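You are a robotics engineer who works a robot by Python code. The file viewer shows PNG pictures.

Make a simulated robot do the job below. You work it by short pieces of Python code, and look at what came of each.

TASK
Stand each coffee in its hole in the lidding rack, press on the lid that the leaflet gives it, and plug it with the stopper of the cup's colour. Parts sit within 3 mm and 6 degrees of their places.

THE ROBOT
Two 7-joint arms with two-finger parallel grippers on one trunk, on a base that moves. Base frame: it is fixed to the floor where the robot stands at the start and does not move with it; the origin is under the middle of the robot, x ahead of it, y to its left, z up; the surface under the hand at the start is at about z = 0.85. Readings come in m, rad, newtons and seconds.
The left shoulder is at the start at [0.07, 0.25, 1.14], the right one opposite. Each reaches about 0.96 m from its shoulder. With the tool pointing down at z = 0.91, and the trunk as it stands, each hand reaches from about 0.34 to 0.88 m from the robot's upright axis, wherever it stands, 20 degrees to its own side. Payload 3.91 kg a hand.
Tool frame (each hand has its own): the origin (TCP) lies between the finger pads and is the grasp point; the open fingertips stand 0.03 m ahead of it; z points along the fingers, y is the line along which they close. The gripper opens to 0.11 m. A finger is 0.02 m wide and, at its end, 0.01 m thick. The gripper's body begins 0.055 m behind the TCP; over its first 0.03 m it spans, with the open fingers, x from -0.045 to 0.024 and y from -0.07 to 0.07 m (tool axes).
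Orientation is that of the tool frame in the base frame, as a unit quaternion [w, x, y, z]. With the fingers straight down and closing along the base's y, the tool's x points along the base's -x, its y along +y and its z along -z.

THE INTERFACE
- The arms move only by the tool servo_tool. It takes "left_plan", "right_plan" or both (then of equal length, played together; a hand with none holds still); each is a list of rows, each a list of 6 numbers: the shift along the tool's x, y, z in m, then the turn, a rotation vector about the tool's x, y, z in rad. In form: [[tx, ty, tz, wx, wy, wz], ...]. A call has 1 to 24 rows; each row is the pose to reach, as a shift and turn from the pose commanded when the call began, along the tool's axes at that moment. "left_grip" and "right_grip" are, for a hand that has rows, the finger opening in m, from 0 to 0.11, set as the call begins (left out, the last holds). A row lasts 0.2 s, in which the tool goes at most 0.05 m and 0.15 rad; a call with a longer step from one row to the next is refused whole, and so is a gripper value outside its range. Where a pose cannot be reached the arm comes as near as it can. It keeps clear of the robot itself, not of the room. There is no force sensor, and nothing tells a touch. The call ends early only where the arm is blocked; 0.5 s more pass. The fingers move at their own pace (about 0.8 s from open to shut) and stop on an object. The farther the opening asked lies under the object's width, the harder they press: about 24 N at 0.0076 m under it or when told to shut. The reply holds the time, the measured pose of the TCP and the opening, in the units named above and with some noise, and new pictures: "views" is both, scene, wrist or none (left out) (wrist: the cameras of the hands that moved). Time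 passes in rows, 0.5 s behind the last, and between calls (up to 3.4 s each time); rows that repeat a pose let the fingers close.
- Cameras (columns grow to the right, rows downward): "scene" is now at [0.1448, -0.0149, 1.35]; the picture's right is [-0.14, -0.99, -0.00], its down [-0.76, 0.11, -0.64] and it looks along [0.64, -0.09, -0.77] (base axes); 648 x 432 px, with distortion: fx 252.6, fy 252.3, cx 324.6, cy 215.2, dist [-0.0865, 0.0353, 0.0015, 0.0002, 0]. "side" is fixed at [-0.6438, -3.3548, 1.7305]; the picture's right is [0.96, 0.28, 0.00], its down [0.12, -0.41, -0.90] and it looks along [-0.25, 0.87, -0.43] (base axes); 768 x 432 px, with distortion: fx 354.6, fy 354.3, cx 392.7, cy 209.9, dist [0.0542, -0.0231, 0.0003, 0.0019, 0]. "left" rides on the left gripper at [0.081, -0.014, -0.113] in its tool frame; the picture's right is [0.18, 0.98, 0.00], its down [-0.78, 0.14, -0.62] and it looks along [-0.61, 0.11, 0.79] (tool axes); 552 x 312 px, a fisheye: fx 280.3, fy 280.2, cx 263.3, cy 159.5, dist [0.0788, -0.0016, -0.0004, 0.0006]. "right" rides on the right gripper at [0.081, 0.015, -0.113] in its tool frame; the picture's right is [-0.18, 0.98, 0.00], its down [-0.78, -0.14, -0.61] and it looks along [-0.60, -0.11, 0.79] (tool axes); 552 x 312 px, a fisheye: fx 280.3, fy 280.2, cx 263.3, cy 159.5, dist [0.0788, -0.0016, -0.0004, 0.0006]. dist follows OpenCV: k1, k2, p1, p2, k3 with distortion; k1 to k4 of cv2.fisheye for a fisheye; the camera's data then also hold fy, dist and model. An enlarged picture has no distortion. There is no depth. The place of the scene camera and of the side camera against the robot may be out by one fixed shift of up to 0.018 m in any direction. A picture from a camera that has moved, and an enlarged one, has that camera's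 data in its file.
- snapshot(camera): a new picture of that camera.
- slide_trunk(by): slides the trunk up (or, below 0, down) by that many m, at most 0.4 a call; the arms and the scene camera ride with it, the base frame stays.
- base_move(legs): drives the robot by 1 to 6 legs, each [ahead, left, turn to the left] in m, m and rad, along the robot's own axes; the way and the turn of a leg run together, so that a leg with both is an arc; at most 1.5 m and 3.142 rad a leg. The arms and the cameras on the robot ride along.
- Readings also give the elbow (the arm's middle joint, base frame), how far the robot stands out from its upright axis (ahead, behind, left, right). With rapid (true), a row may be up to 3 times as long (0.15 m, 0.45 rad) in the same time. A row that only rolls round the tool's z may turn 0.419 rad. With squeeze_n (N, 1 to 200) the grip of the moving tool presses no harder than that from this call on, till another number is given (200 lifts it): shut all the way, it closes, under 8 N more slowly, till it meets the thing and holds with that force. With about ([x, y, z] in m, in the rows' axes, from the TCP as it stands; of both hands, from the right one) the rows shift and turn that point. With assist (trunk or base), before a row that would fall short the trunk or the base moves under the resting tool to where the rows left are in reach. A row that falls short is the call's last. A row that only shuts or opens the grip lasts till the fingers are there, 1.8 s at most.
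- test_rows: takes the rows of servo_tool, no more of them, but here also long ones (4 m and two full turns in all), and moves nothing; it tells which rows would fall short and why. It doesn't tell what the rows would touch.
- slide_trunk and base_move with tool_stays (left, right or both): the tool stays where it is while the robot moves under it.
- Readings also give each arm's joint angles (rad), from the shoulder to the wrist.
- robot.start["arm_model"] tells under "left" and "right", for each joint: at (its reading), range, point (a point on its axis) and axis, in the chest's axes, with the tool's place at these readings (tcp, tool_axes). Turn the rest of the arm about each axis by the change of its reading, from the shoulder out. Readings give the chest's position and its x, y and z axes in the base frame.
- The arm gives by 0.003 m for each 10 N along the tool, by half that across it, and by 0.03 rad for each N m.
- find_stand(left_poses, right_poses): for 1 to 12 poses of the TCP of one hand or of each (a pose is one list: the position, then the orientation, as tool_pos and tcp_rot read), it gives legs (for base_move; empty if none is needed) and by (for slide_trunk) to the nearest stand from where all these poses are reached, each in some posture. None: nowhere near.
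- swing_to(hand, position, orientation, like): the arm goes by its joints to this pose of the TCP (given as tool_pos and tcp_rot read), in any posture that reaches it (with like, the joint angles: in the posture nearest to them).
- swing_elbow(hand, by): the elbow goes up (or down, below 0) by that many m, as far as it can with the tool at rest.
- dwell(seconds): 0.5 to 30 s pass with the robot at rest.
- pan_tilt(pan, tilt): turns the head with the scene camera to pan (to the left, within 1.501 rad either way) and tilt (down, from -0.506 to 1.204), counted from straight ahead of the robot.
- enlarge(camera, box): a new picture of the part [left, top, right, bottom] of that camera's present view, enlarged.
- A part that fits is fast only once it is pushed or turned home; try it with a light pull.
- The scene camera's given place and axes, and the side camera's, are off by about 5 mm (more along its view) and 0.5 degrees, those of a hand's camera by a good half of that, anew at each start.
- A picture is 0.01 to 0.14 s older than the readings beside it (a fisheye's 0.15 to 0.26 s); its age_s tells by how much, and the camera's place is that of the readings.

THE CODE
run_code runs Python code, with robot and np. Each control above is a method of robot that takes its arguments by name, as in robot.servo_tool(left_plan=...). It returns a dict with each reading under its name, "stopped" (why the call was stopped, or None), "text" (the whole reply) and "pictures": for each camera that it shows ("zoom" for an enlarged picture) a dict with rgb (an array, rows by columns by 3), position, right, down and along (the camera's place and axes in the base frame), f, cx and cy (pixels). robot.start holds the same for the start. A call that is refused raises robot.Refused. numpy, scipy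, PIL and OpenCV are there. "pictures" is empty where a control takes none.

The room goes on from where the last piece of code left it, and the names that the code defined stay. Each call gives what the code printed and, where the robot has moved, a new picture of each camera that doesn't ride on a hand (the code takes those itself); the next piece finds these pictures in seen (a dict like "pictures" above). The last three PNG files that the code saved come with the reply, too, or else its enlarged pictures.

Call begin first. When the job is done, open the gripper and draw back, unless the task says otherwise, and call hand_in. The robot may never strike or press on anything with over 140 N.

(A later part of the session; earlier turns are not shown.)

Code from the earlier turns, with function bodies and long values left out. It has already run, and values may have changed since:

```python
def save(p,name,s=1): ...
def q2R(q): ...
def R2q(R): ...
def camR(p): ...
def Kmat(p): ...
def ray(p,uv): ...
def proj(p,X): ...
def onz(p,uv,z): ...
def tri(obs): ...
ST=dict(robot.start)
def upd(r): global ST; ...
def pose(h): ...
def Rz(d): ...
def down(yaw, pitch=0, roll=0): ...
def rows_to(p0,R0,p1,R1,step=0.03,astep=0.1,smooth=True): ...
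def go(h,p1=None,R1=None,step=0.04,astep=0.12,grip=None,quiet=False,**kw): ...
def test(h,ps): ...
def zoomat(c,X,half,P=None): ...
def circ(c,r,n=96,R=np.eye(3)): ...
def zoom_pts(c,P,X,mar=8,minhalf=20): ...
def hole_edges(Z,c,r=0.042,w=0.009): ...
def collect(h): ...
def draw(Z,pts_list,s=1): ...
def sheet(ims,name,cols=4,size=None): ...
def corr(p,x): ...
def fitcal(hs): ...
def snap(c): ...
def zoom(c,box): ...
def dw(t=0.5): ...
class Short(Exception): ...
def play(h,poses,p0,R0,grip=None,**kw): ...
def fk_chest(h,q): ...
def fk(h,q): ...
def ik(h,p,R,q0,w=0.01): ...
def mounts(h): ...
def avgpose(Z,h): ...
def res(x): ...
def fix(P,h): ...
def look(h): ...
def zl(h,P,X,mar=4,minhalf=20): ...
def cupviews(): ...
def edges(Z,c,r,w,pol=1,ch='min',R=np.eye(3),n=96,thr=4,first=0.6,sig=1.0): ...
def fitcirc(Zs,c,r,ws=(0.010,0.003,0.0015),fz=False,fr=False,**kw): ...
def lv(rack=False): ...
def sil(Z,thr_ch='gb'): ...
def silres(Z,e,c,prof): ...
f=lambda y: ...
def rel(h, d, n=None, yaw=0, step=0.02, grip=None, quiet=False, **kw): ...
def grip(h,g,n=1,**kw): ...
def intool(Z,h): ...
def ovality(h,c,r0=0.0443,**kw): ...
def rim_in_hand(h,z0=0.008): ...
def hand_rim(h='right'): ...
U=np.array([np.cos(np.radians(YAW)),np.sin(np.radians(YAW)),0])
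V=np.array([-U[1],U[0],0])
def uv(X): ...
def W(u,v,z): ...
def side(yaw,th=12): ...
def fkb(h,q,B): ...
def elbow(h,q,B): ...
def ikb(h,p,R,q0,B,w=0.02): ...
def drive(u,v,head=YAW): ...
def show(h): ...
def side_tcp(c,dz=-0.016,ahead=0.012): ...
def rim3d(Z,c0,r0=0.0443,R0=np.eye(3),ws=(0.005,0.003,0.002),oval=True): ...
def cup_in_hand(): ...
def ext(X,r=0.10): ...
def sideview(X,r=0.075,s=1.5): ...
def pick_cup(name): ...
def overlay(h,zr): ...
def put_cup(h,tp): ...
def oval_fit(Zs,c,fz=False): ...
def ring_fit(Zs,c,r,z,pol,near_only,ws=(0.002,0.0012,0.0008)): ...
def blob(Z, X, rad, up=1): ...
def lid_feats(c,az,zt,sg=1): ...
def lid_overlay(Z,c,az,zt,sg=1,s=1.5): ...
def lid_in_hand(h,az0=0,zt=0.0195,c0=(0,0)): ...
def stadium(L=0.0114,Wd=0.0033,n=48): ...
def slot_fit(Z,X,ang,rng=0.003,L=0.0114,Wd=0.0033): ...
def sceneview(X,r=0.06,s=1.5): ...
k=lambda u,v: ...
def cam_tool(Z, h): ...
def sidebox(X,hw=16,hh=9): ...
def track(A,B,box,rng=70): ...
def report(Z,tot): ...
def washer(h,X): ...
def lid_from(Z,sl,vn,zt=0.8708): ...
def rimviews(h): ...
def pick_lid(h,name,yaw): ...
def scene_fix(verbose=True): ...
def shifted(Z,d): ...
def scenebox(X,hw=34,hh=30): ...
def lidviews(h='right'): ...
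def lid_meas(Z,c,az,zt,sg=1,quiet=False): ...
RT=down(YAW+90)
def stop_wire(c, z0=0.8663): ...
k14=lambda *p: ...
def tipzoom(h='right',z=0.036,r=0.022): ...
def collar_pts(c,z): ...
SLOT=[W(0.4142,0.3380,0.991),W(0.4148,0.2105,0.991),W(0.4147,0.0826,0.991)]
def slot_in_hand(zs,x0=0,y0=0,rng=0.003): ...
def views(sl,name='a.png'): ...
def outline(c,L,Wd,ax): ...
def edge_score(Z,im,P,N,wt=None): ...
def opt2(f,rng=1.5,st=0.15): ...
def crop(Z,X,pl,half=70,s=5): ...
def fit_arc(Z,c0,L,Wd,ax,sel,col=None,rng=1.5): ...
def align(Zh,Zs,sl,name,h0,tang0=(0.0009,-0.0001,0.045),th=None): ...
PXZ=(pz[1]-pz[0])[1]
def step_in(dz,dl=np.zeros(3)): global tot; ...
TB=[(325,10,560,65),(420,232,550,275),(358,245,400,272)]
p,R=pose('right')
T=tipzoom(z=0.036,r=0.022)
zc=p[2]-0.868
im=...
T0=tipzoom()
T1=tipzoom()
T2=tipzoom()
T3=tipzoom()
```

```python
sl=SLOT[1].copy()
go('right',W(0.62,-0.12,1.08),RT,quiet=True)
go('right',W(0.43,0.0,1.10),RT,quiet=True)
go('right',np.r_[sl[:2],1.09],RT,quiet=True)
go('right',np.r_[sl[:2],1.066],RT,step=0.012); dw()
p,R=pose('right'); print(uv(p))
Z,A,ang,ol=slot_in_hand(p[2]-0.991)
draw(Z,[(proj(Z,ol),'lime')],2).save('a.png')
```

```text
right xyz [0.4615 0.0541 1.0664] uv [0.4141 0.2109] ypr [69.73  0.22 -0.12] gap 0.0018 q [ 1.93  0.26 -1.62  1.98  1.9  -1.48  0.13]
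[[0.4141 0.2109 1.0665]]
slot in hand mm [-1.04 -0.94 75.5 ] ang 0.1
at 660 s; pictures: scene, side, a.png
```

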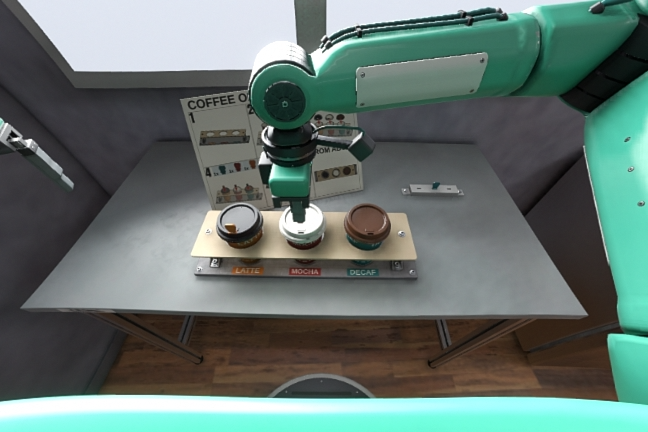

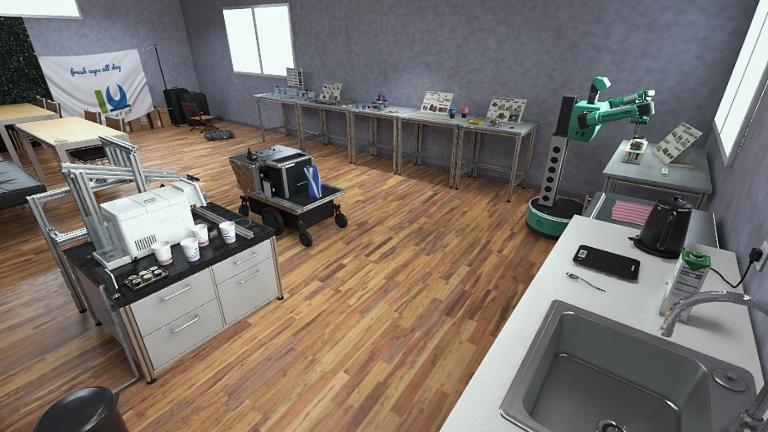

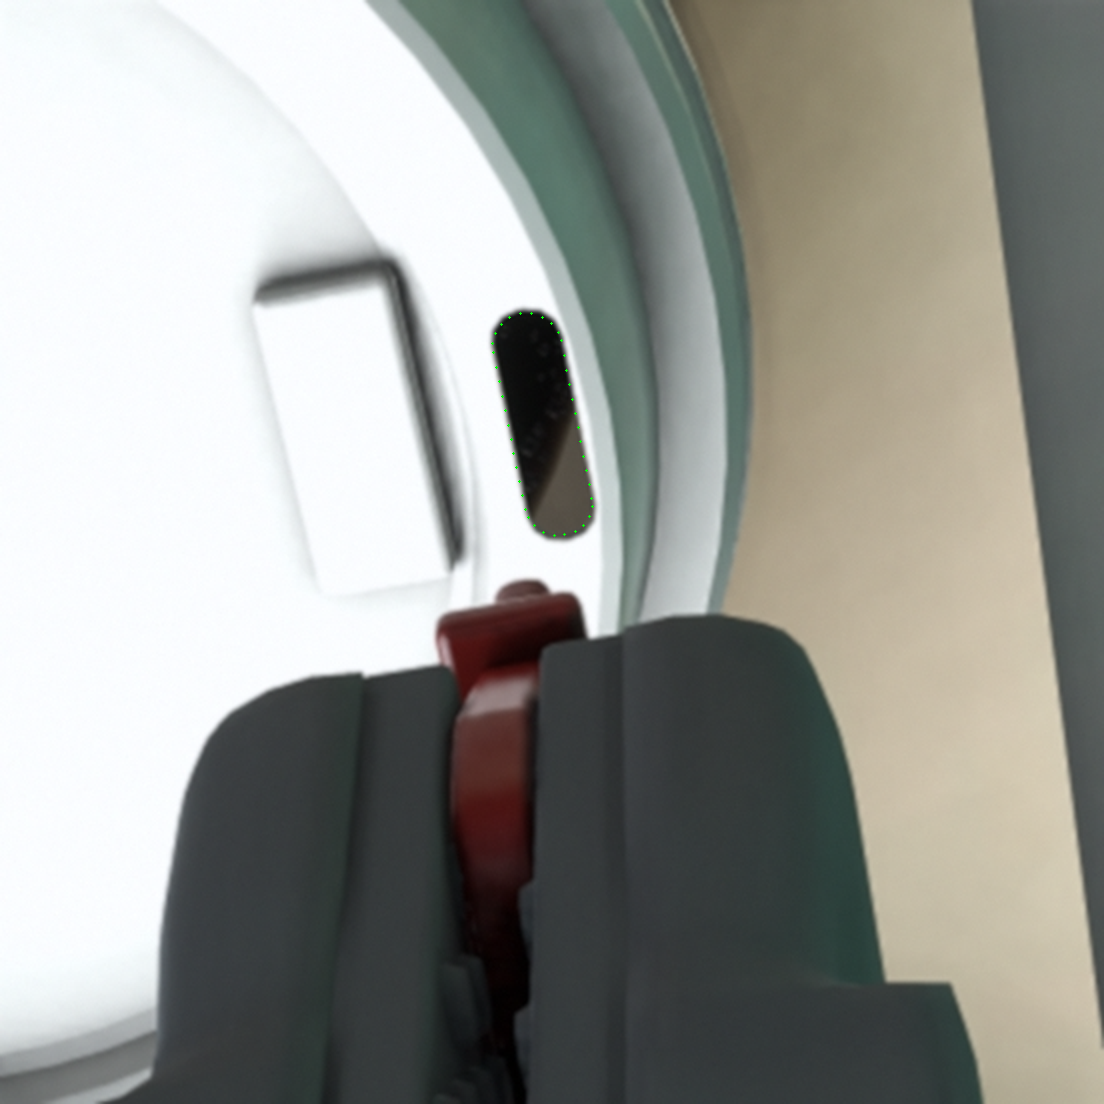

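```python
d=RT@np.array([A[0]-0.0009,A[1]+0.0003,0])
rel('right',d+[0,0,-0.025],step=0.008); dw()
Zh,Zd,Zs=views(sl,'a.png')
d,ims=align(Zh,Zs,sl,'red',0.005)
sheet(ims,'b.png',2)
```

```text
right xyz [0.4624 0.0557 1.0402] uv [0.4144 0.2127] ypr [69.73  0.22 -0.12] gap 0.0018 q [ 1.89  0.25 -1.66  1.98  1.85 -1.45  0.14]
tang-slot u,v,z mm [0.5  1.26 4.7 ] miss 0.03 tang in hand [ 0.14 -0.34 45.  ]
at 662 s; pictures: scene, side, a.png, b.png
```

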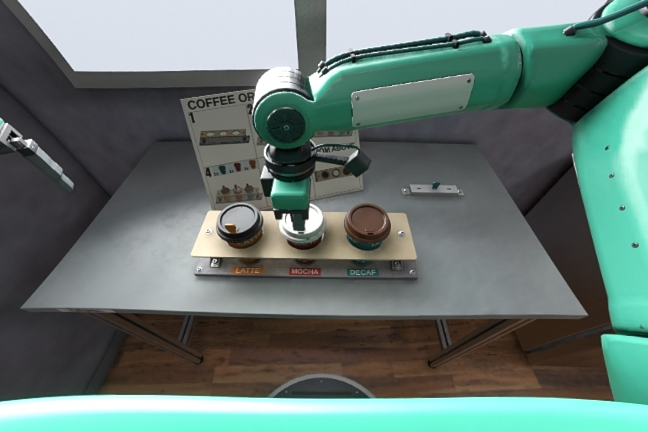

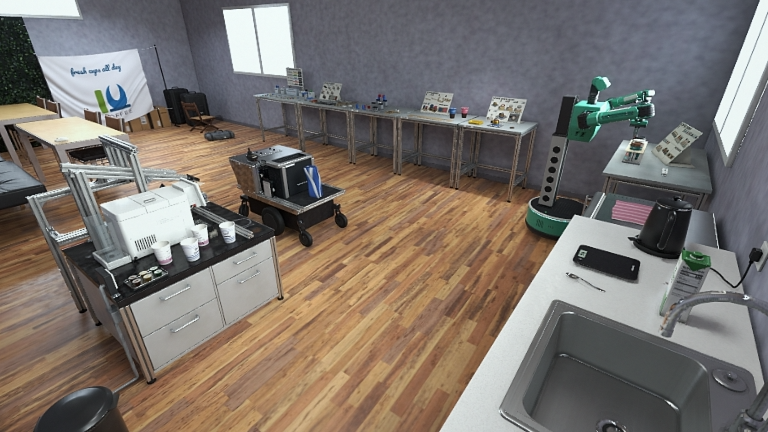

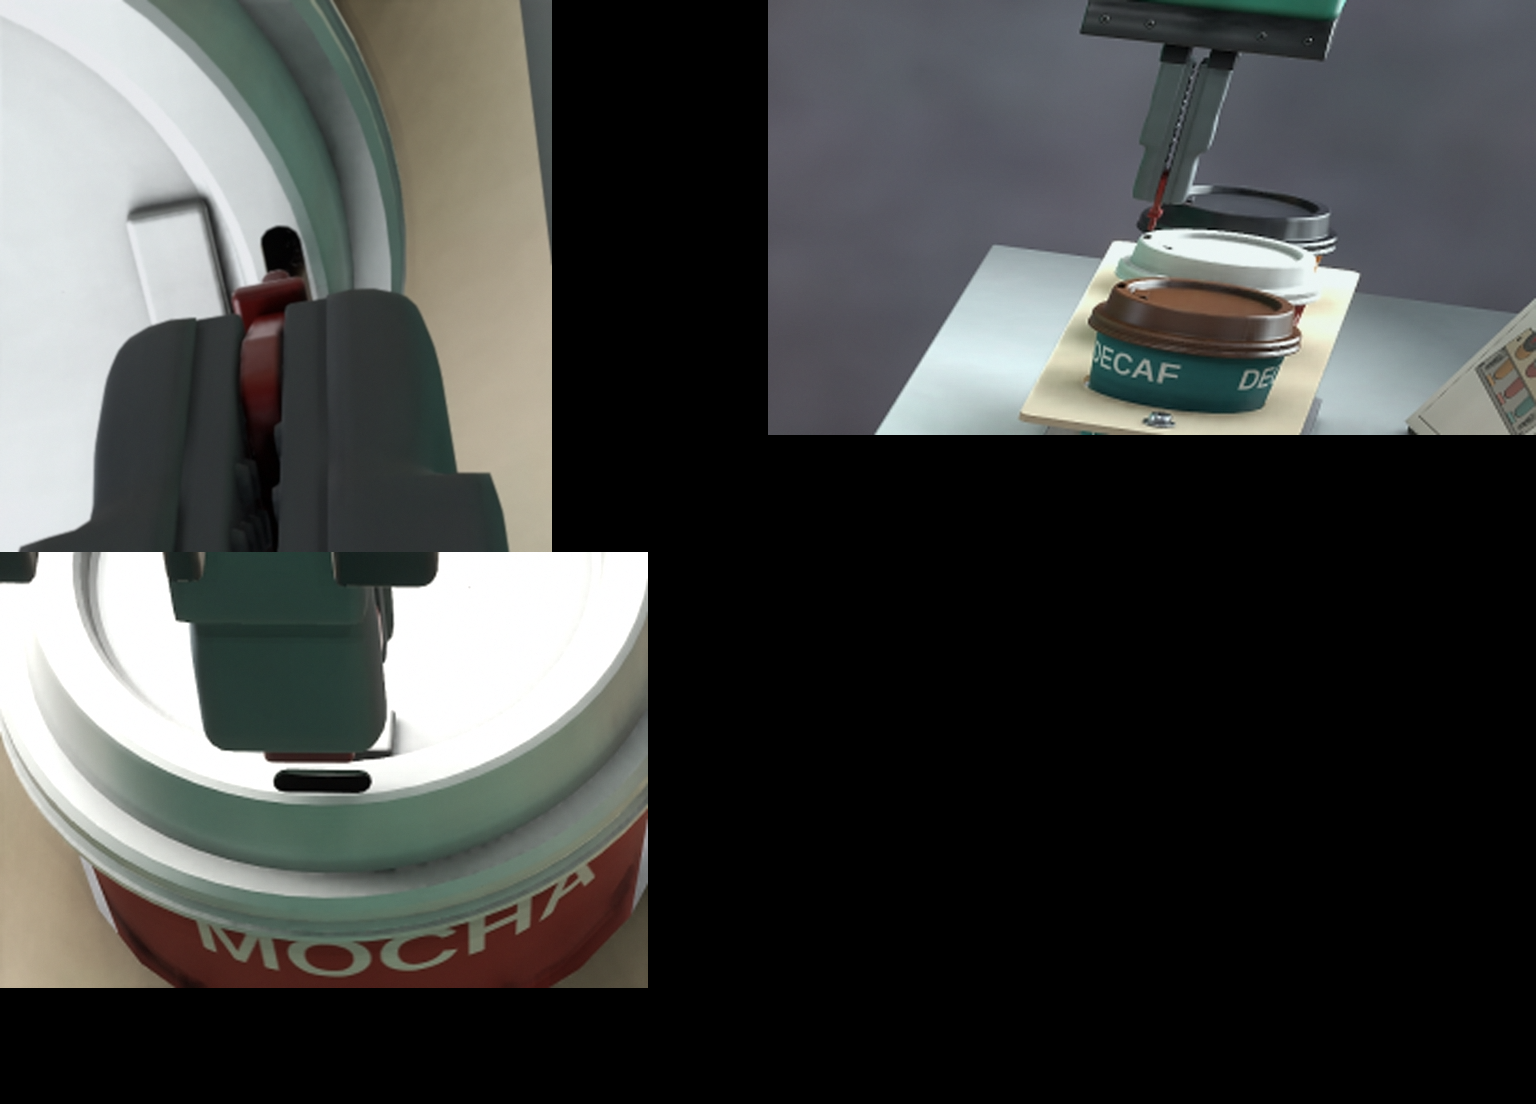

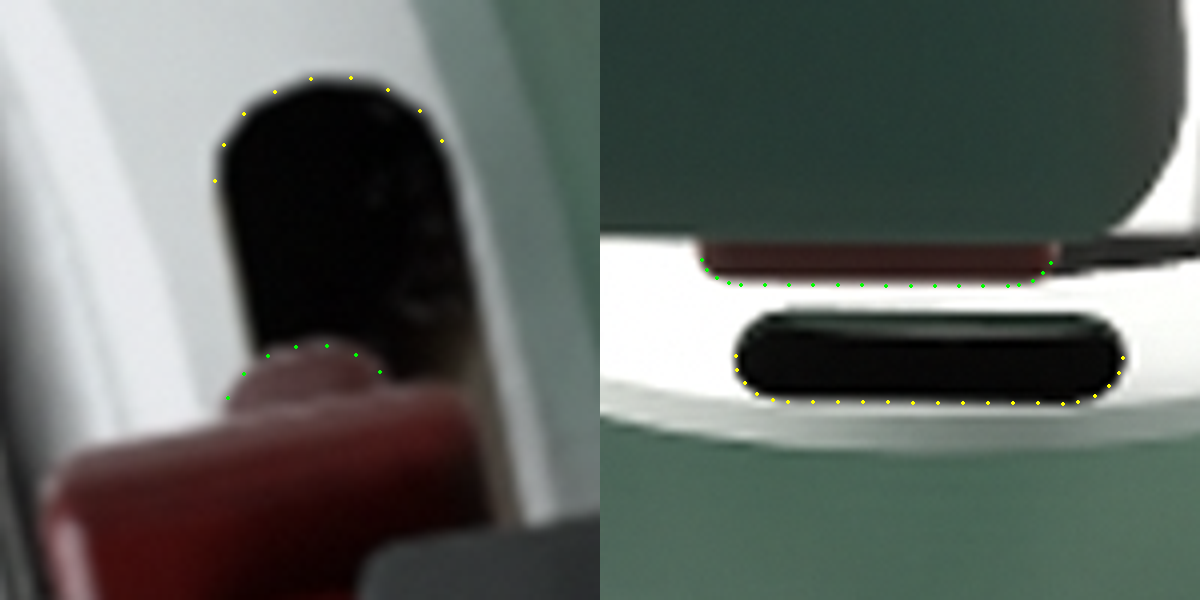

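```python
rel('right',np.r_[-d[:2],-0.0026],step=0.002); dw()
Zh,Zd,Zs=views(sl,'a.png')
d,ims=align(Zh,Zs,sl,'red',0.0022,tang0=(0.0002,-0.0003,0.045))
sheet(ims,'b.png',2)
print(TB,PXZ)
```

```text
right xyz [0.4612 0.054  1.0385] uv [0.4138 0.2107] ypr [69.73  0.13 -0.19] gap 0.0018 q [ 1.89  0.26 -1.66  1.99  1.84 -1.44  0.14]
tang-slot u,v,z mm [-0.53  0.16  2.27] miss 0.15 tang in hand [ 0.15 -0.31 45.  ]
[(325, 10, 560, 65), (420, 232, 550, 275), (358, 245, 400, 272)] 1.798825796811343
at 664 s; pictures: scene, side, a.png, b.png
```

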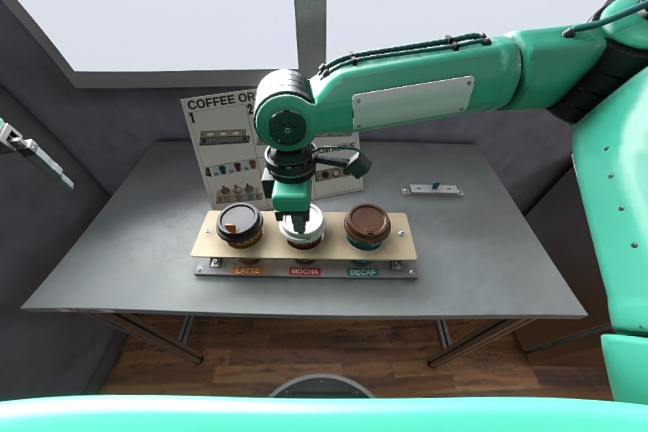

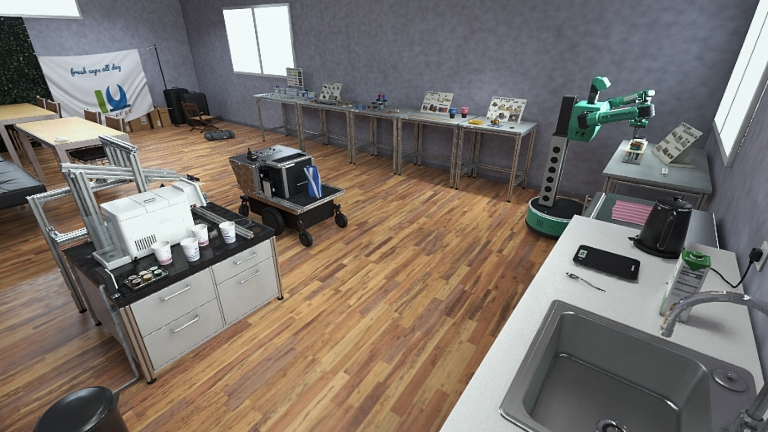

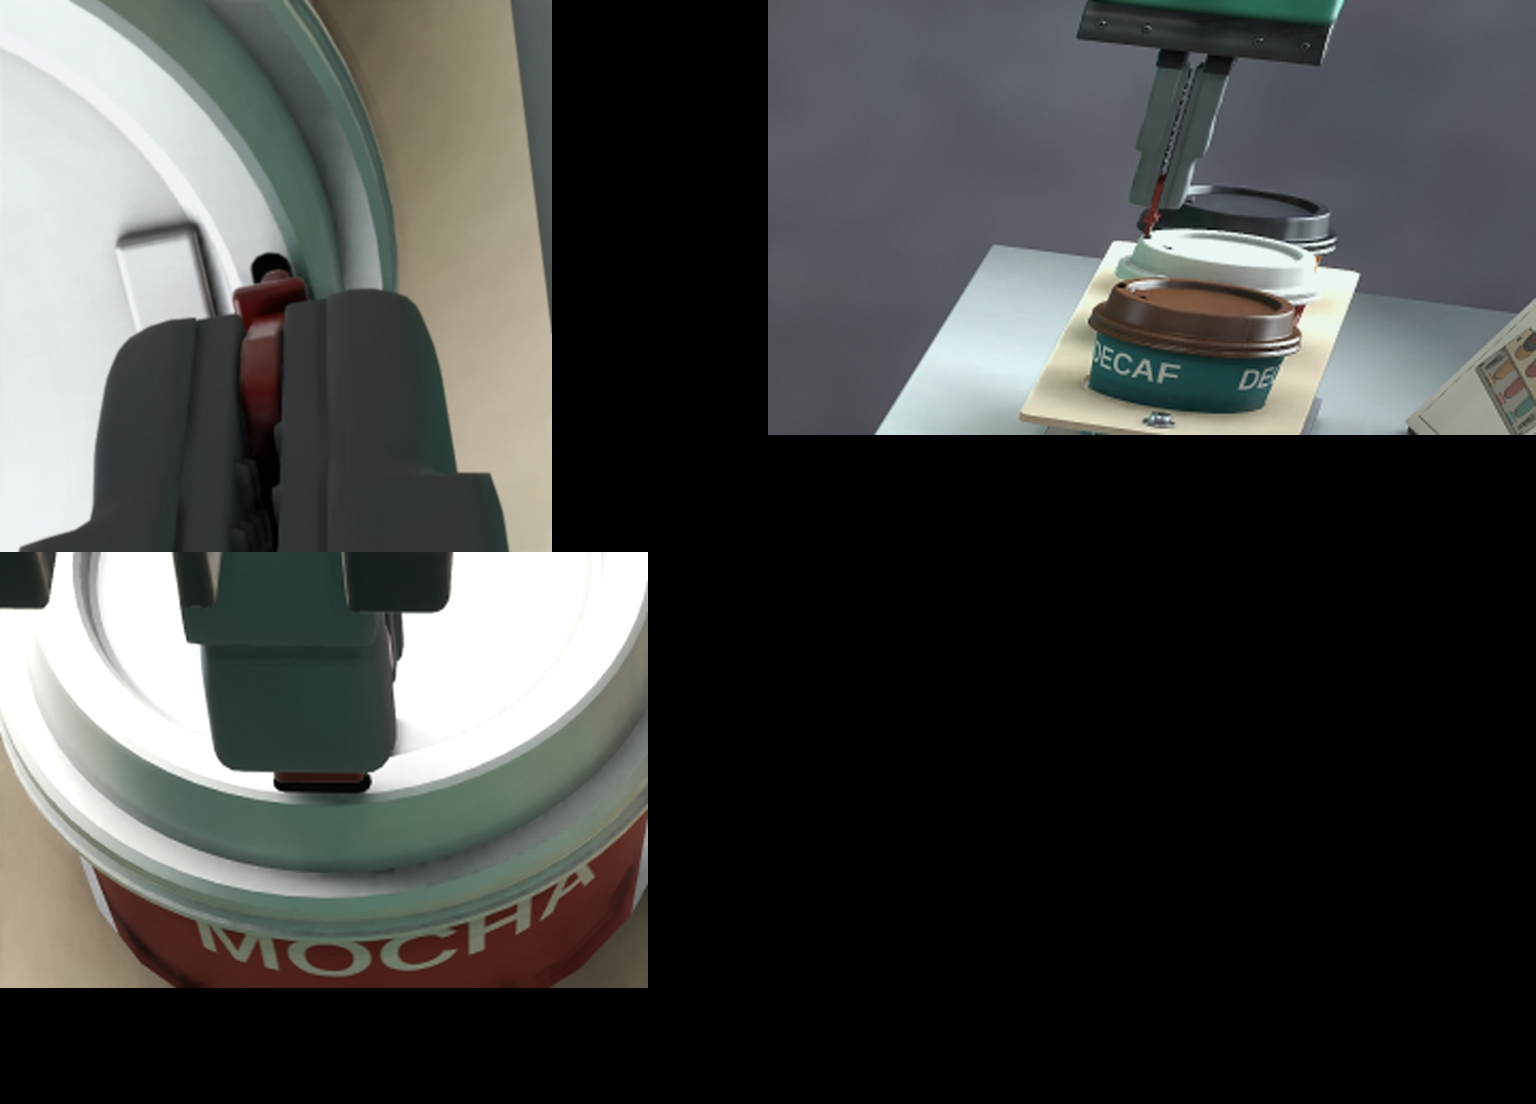

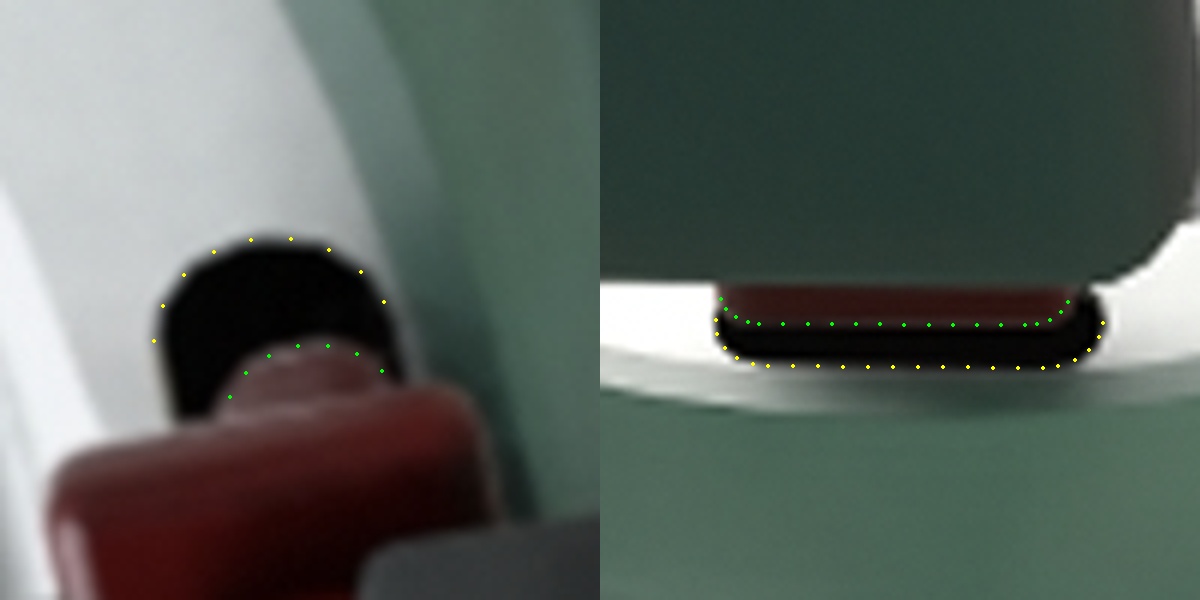

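```python
rel('right',0.00035*U-0.0001*V+[0,0,-0.0004],step=0.002); dw()
Zh,Zd,Zs=views(sl,'a.png')
d,ims=align(Zh,Zs,sl,'red',0.0019,tang0=(0.0002,-0.0003,0.045))
sheet(ims,'b.png',2)
```

```text
right xyz [0.4612 0.054  1.0386] uv [0.4138 0.2107] ypr [69.73  0.13 -0.19] gap 0.0018 q [ 1.89  0.26 -1.66  1.99  1.84 -1.44  0.14]
tang-slot u,v,z mm [-0.36 -0.77  2.36] miss 0.09 tang in hand [ 0.15 -0.33 45.  ]
at 665 s; pictures: scene, side, a.png, b.png
```

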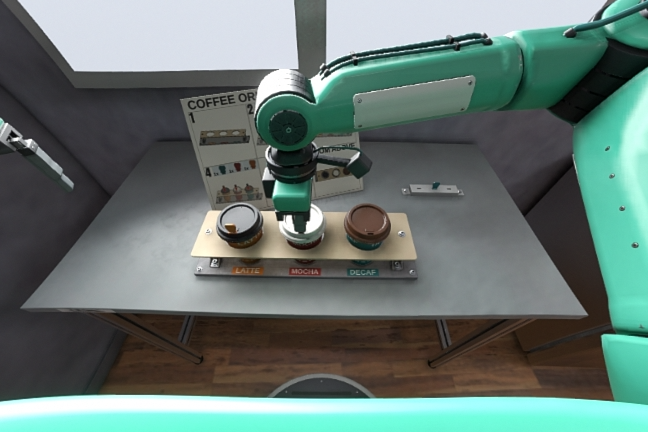

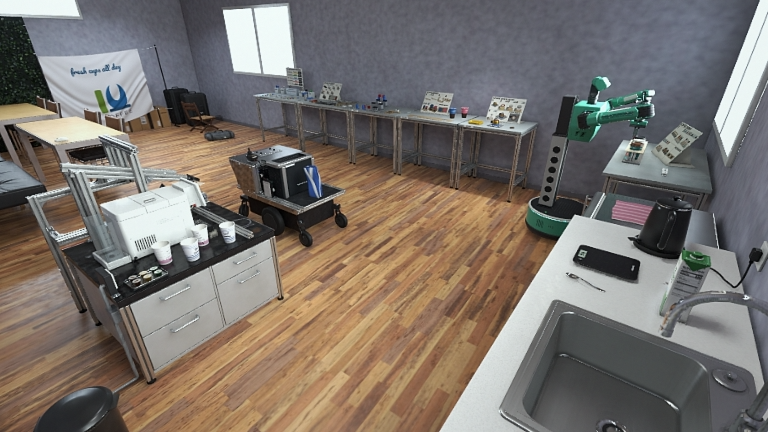

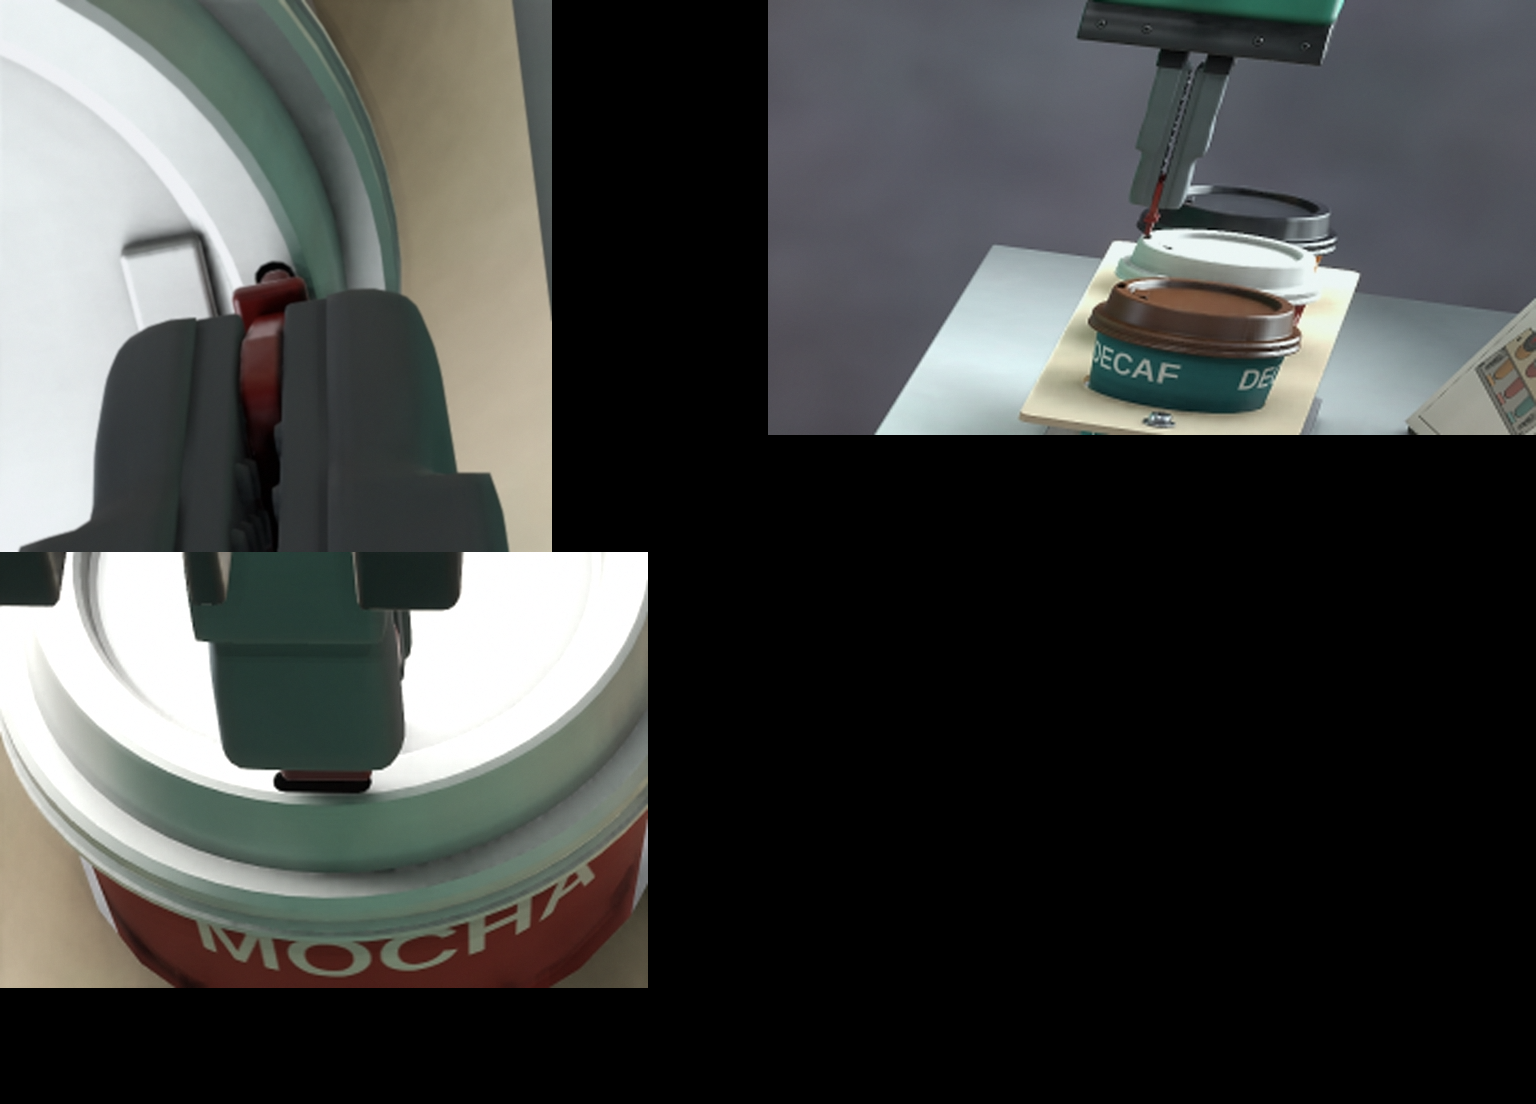

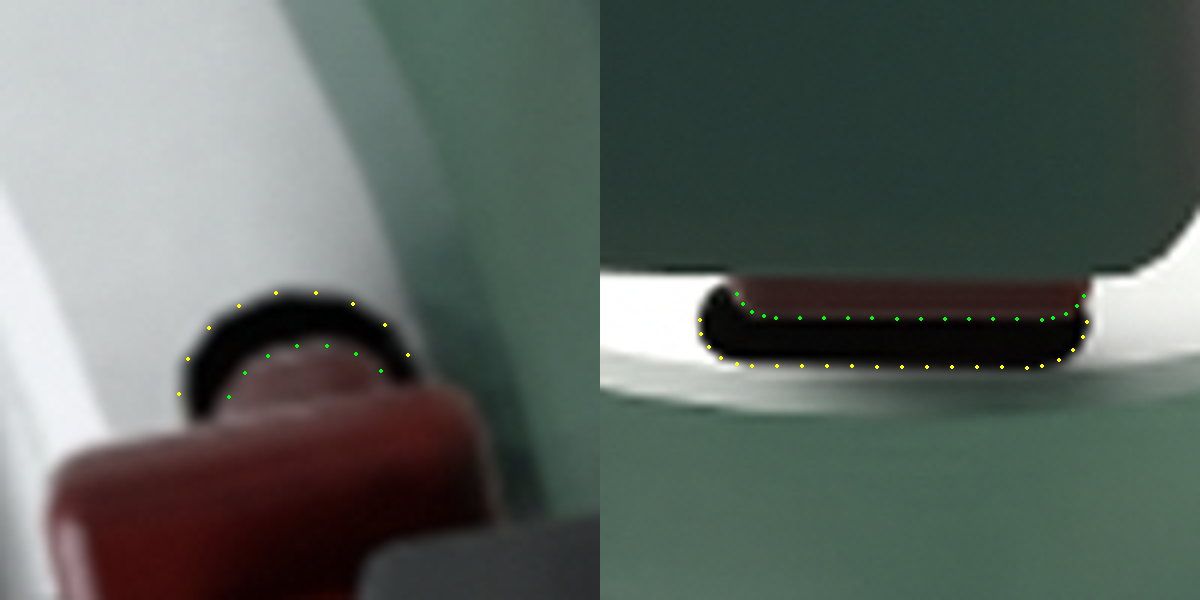

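```python
for k in range(4):
    if abs(d@U)<0.00025 and abs(d@V)<0.0003: break
    rel('right',np.r_[-0.7*d[:2],-0.5*(d[2]-0.0015)],step=0.002,quiet=True); dw()
    Zh,Zd,Zs=views(sl,'a.png')
    d,ims=align(Zh,Zs,sl,'red',0.0018,tang0=(0.0002,-0.0003,0.045))
sheet(ims,'b.png',2)
```

```text
tang-slot u,v,z mm [-0.32  0.18  1.76] miss 0.05 tang in hand [ 0.16 -0.34 45.  ]
tang-slot u,v,z mm [0.76 0.22 1.96] miss 0.09 tang in hand [ 0.13 -0.3  45.  ]
tang-slot u,v,z mm [-0.07  0.3   1.97] miss 0.08 tang in hand [ 0.16 -0.34 45.  ]
at 668 s; pictures: scene, side, a.png, b.png
```

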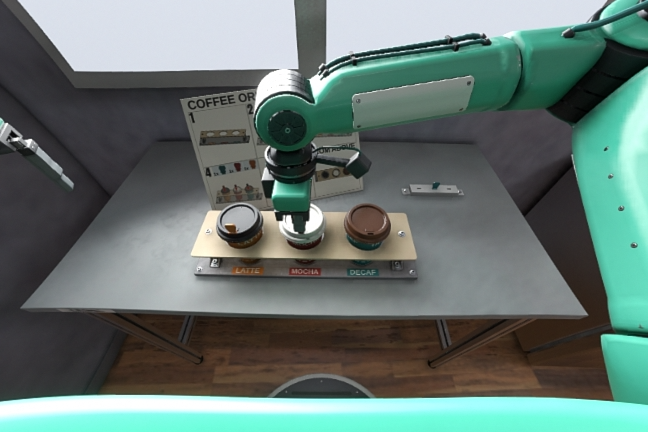

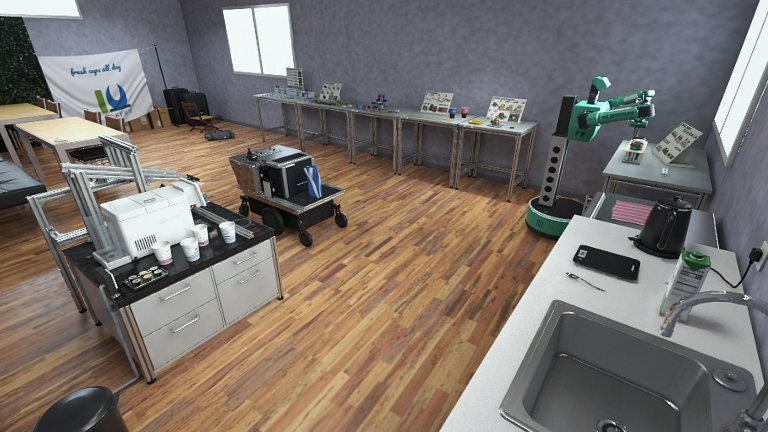

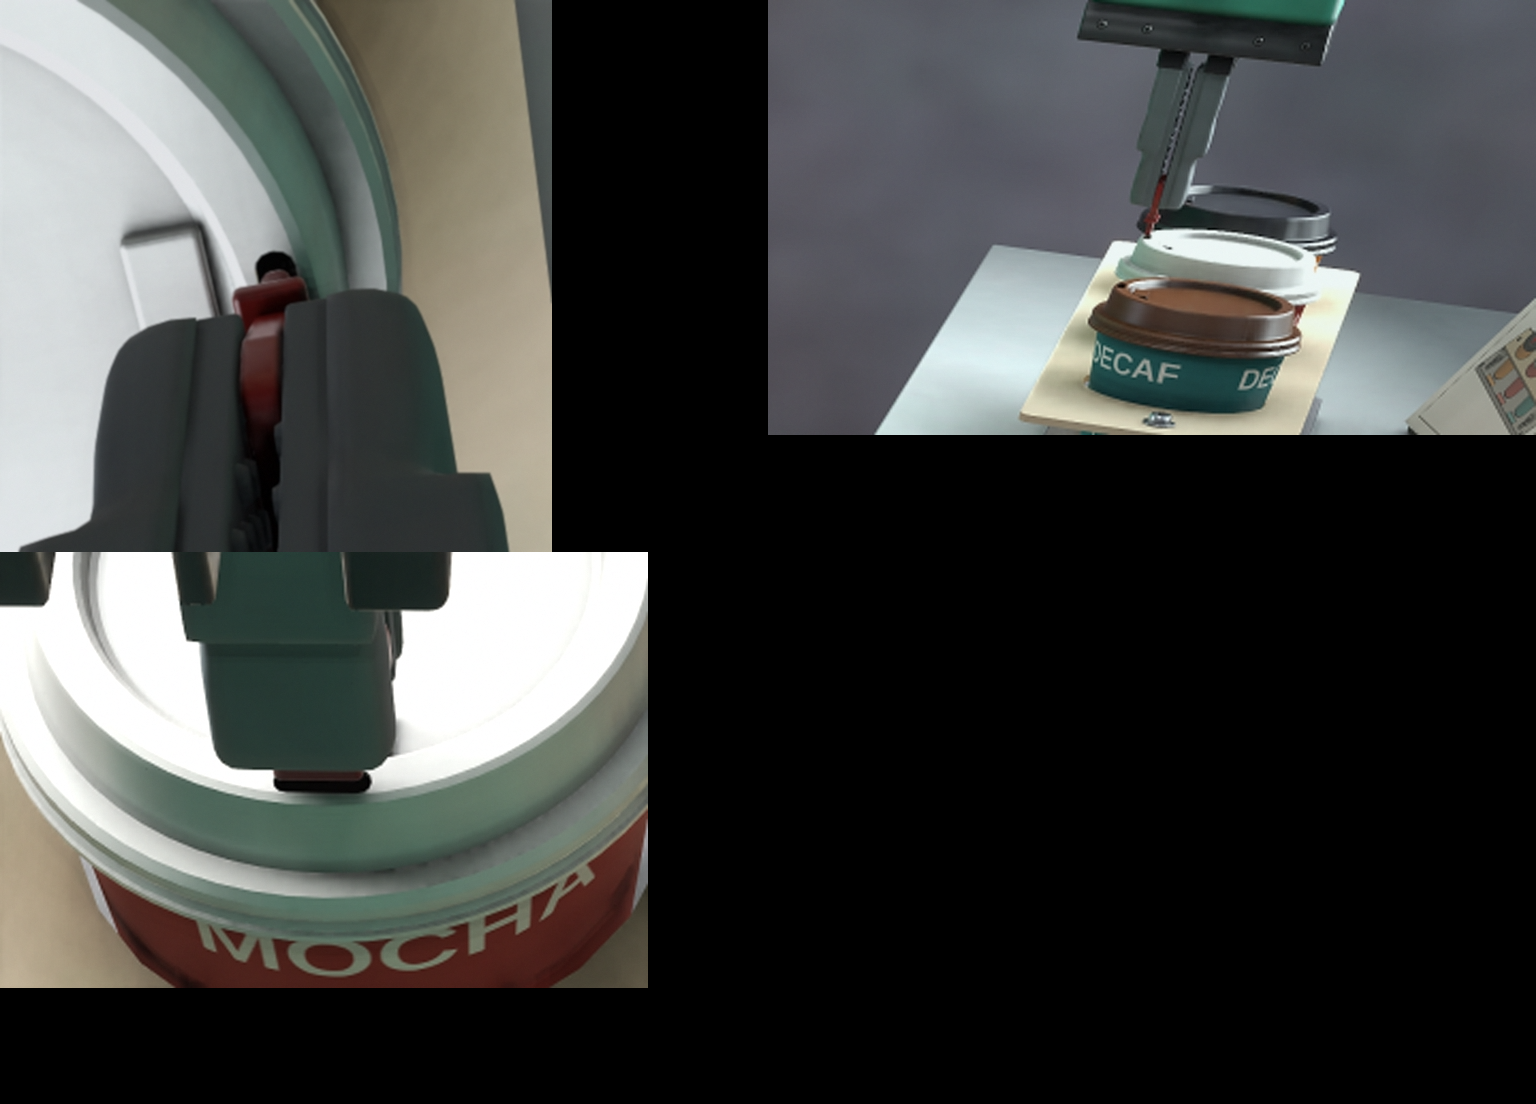

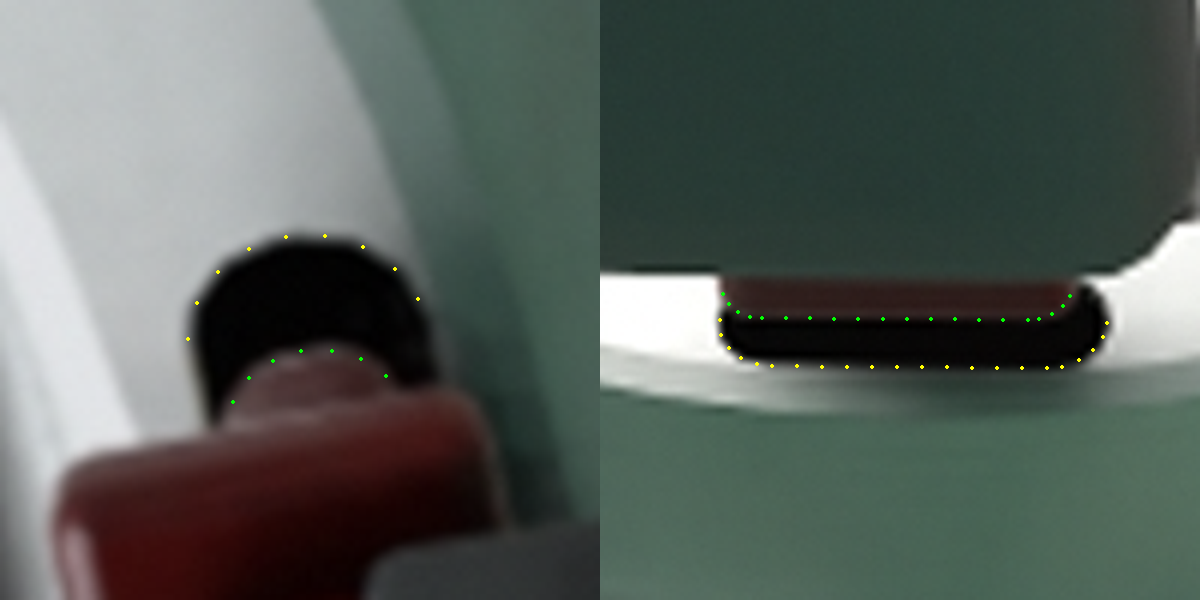

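```python
Zd0=Zd; tot=0
PXZ=float(abs(proj(Zd,sl+[0,0,0.001])[0][1]-proj(Zd,sl)[0][1])); print(PXZ)
TB=[(325,10,560,65),(430,228,552,275),(348,243,400,280)]
ims=step_in(0.0035,-0.00015*V)
sheet(ims,'a.png',3)
```

```text
1.8486726712819745
cmd 3.5 hand,lid dz [3.83, -0.01, -0.03] dx [-1.8, 0.0, 0.0] gap 0.0018
at 669 s; pictures: scene, side, b.png, a.png
```

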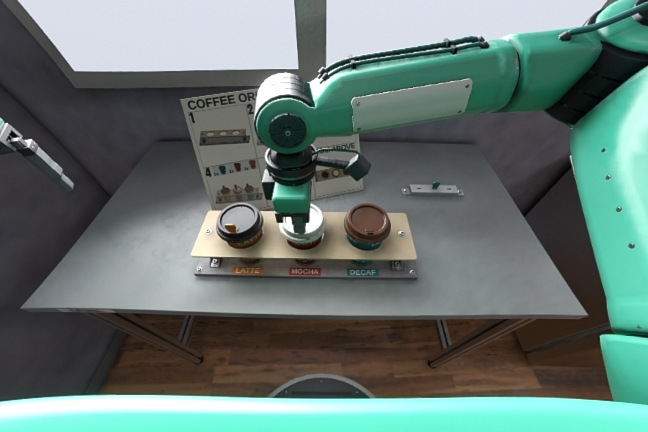

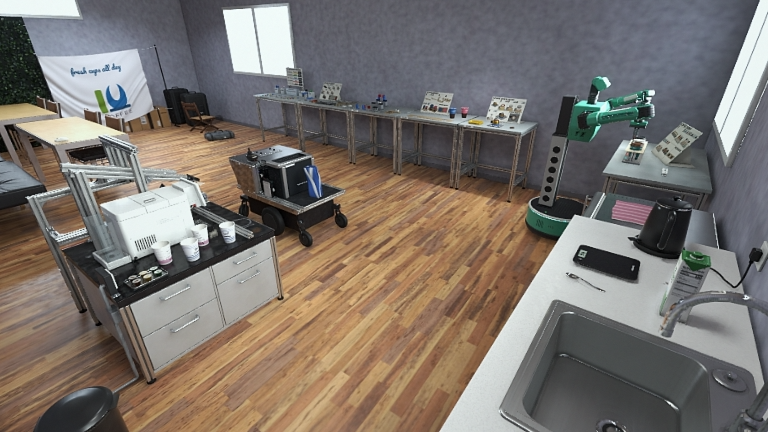

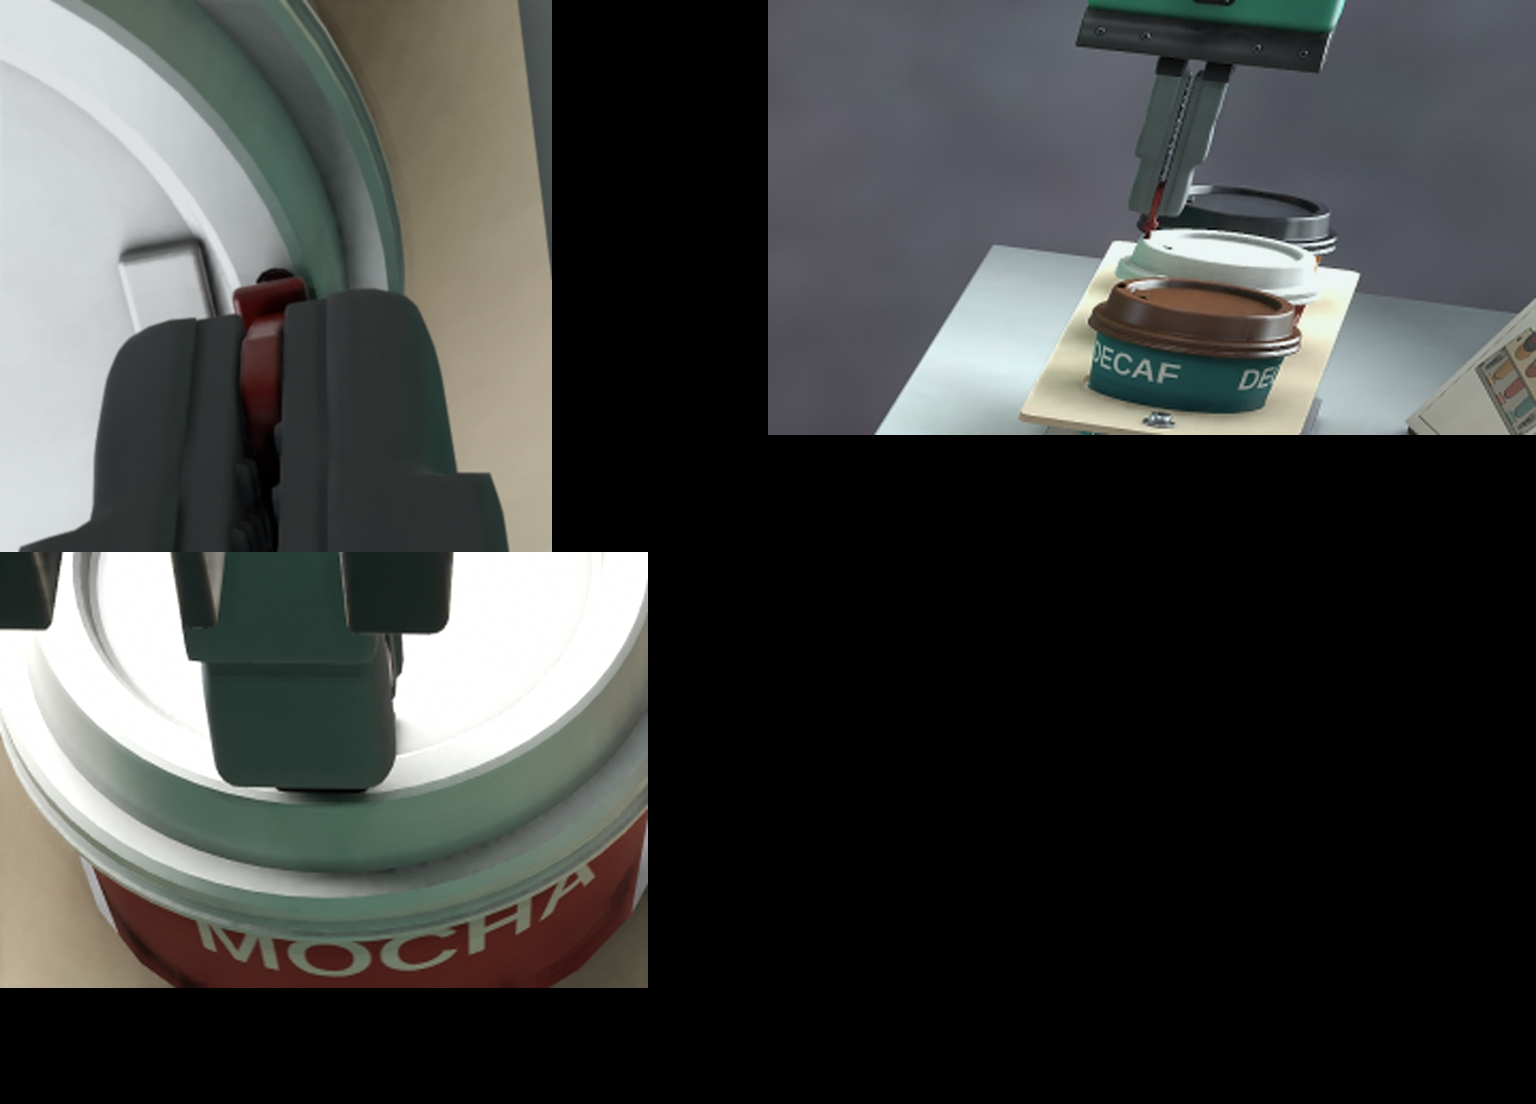

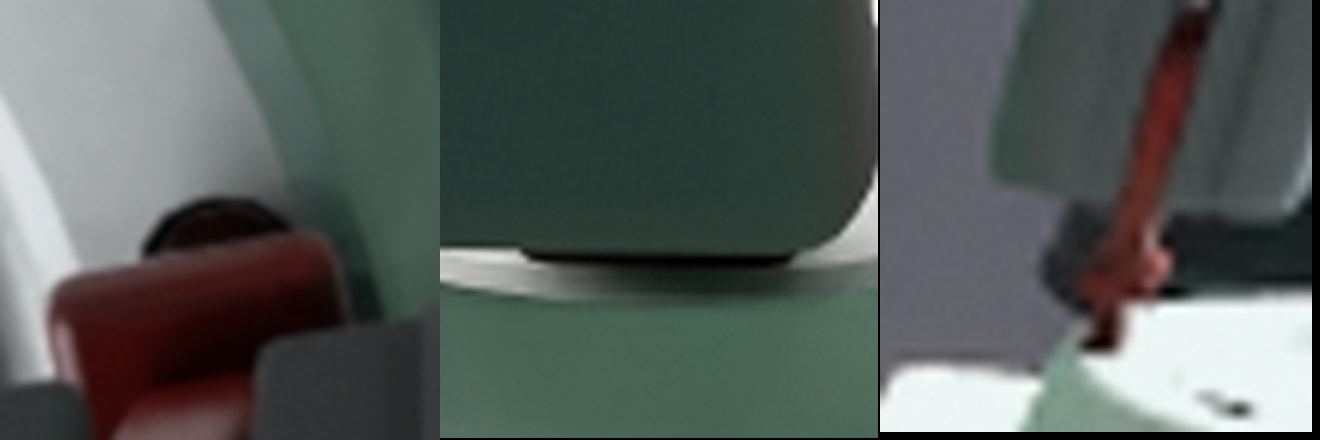

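```python
al=[]
for dz in (0.002,0.002,0.0015):
    al+=step_in(dz)
sheet(al,'a.png',3)
import os; os.remove('b.png')
```

```text
cmd 5.5 hand,lid dz [5.78, -0.01, -0.03] dx [-3.9, -0.0, 0.0] gap 0.0018
cmd 7.5 hand,lid dz [8.02, -0.01, -0.04] dx [-4.4, -0.0, 0.0] gap 0.0018
cmd 9.0 hand,lid dz [9.1, -0.11, -0.1] dx [-6.4, 0.2, -1.4] gap 0.0018
at 673 s; pictures: scene, side, a.png
```

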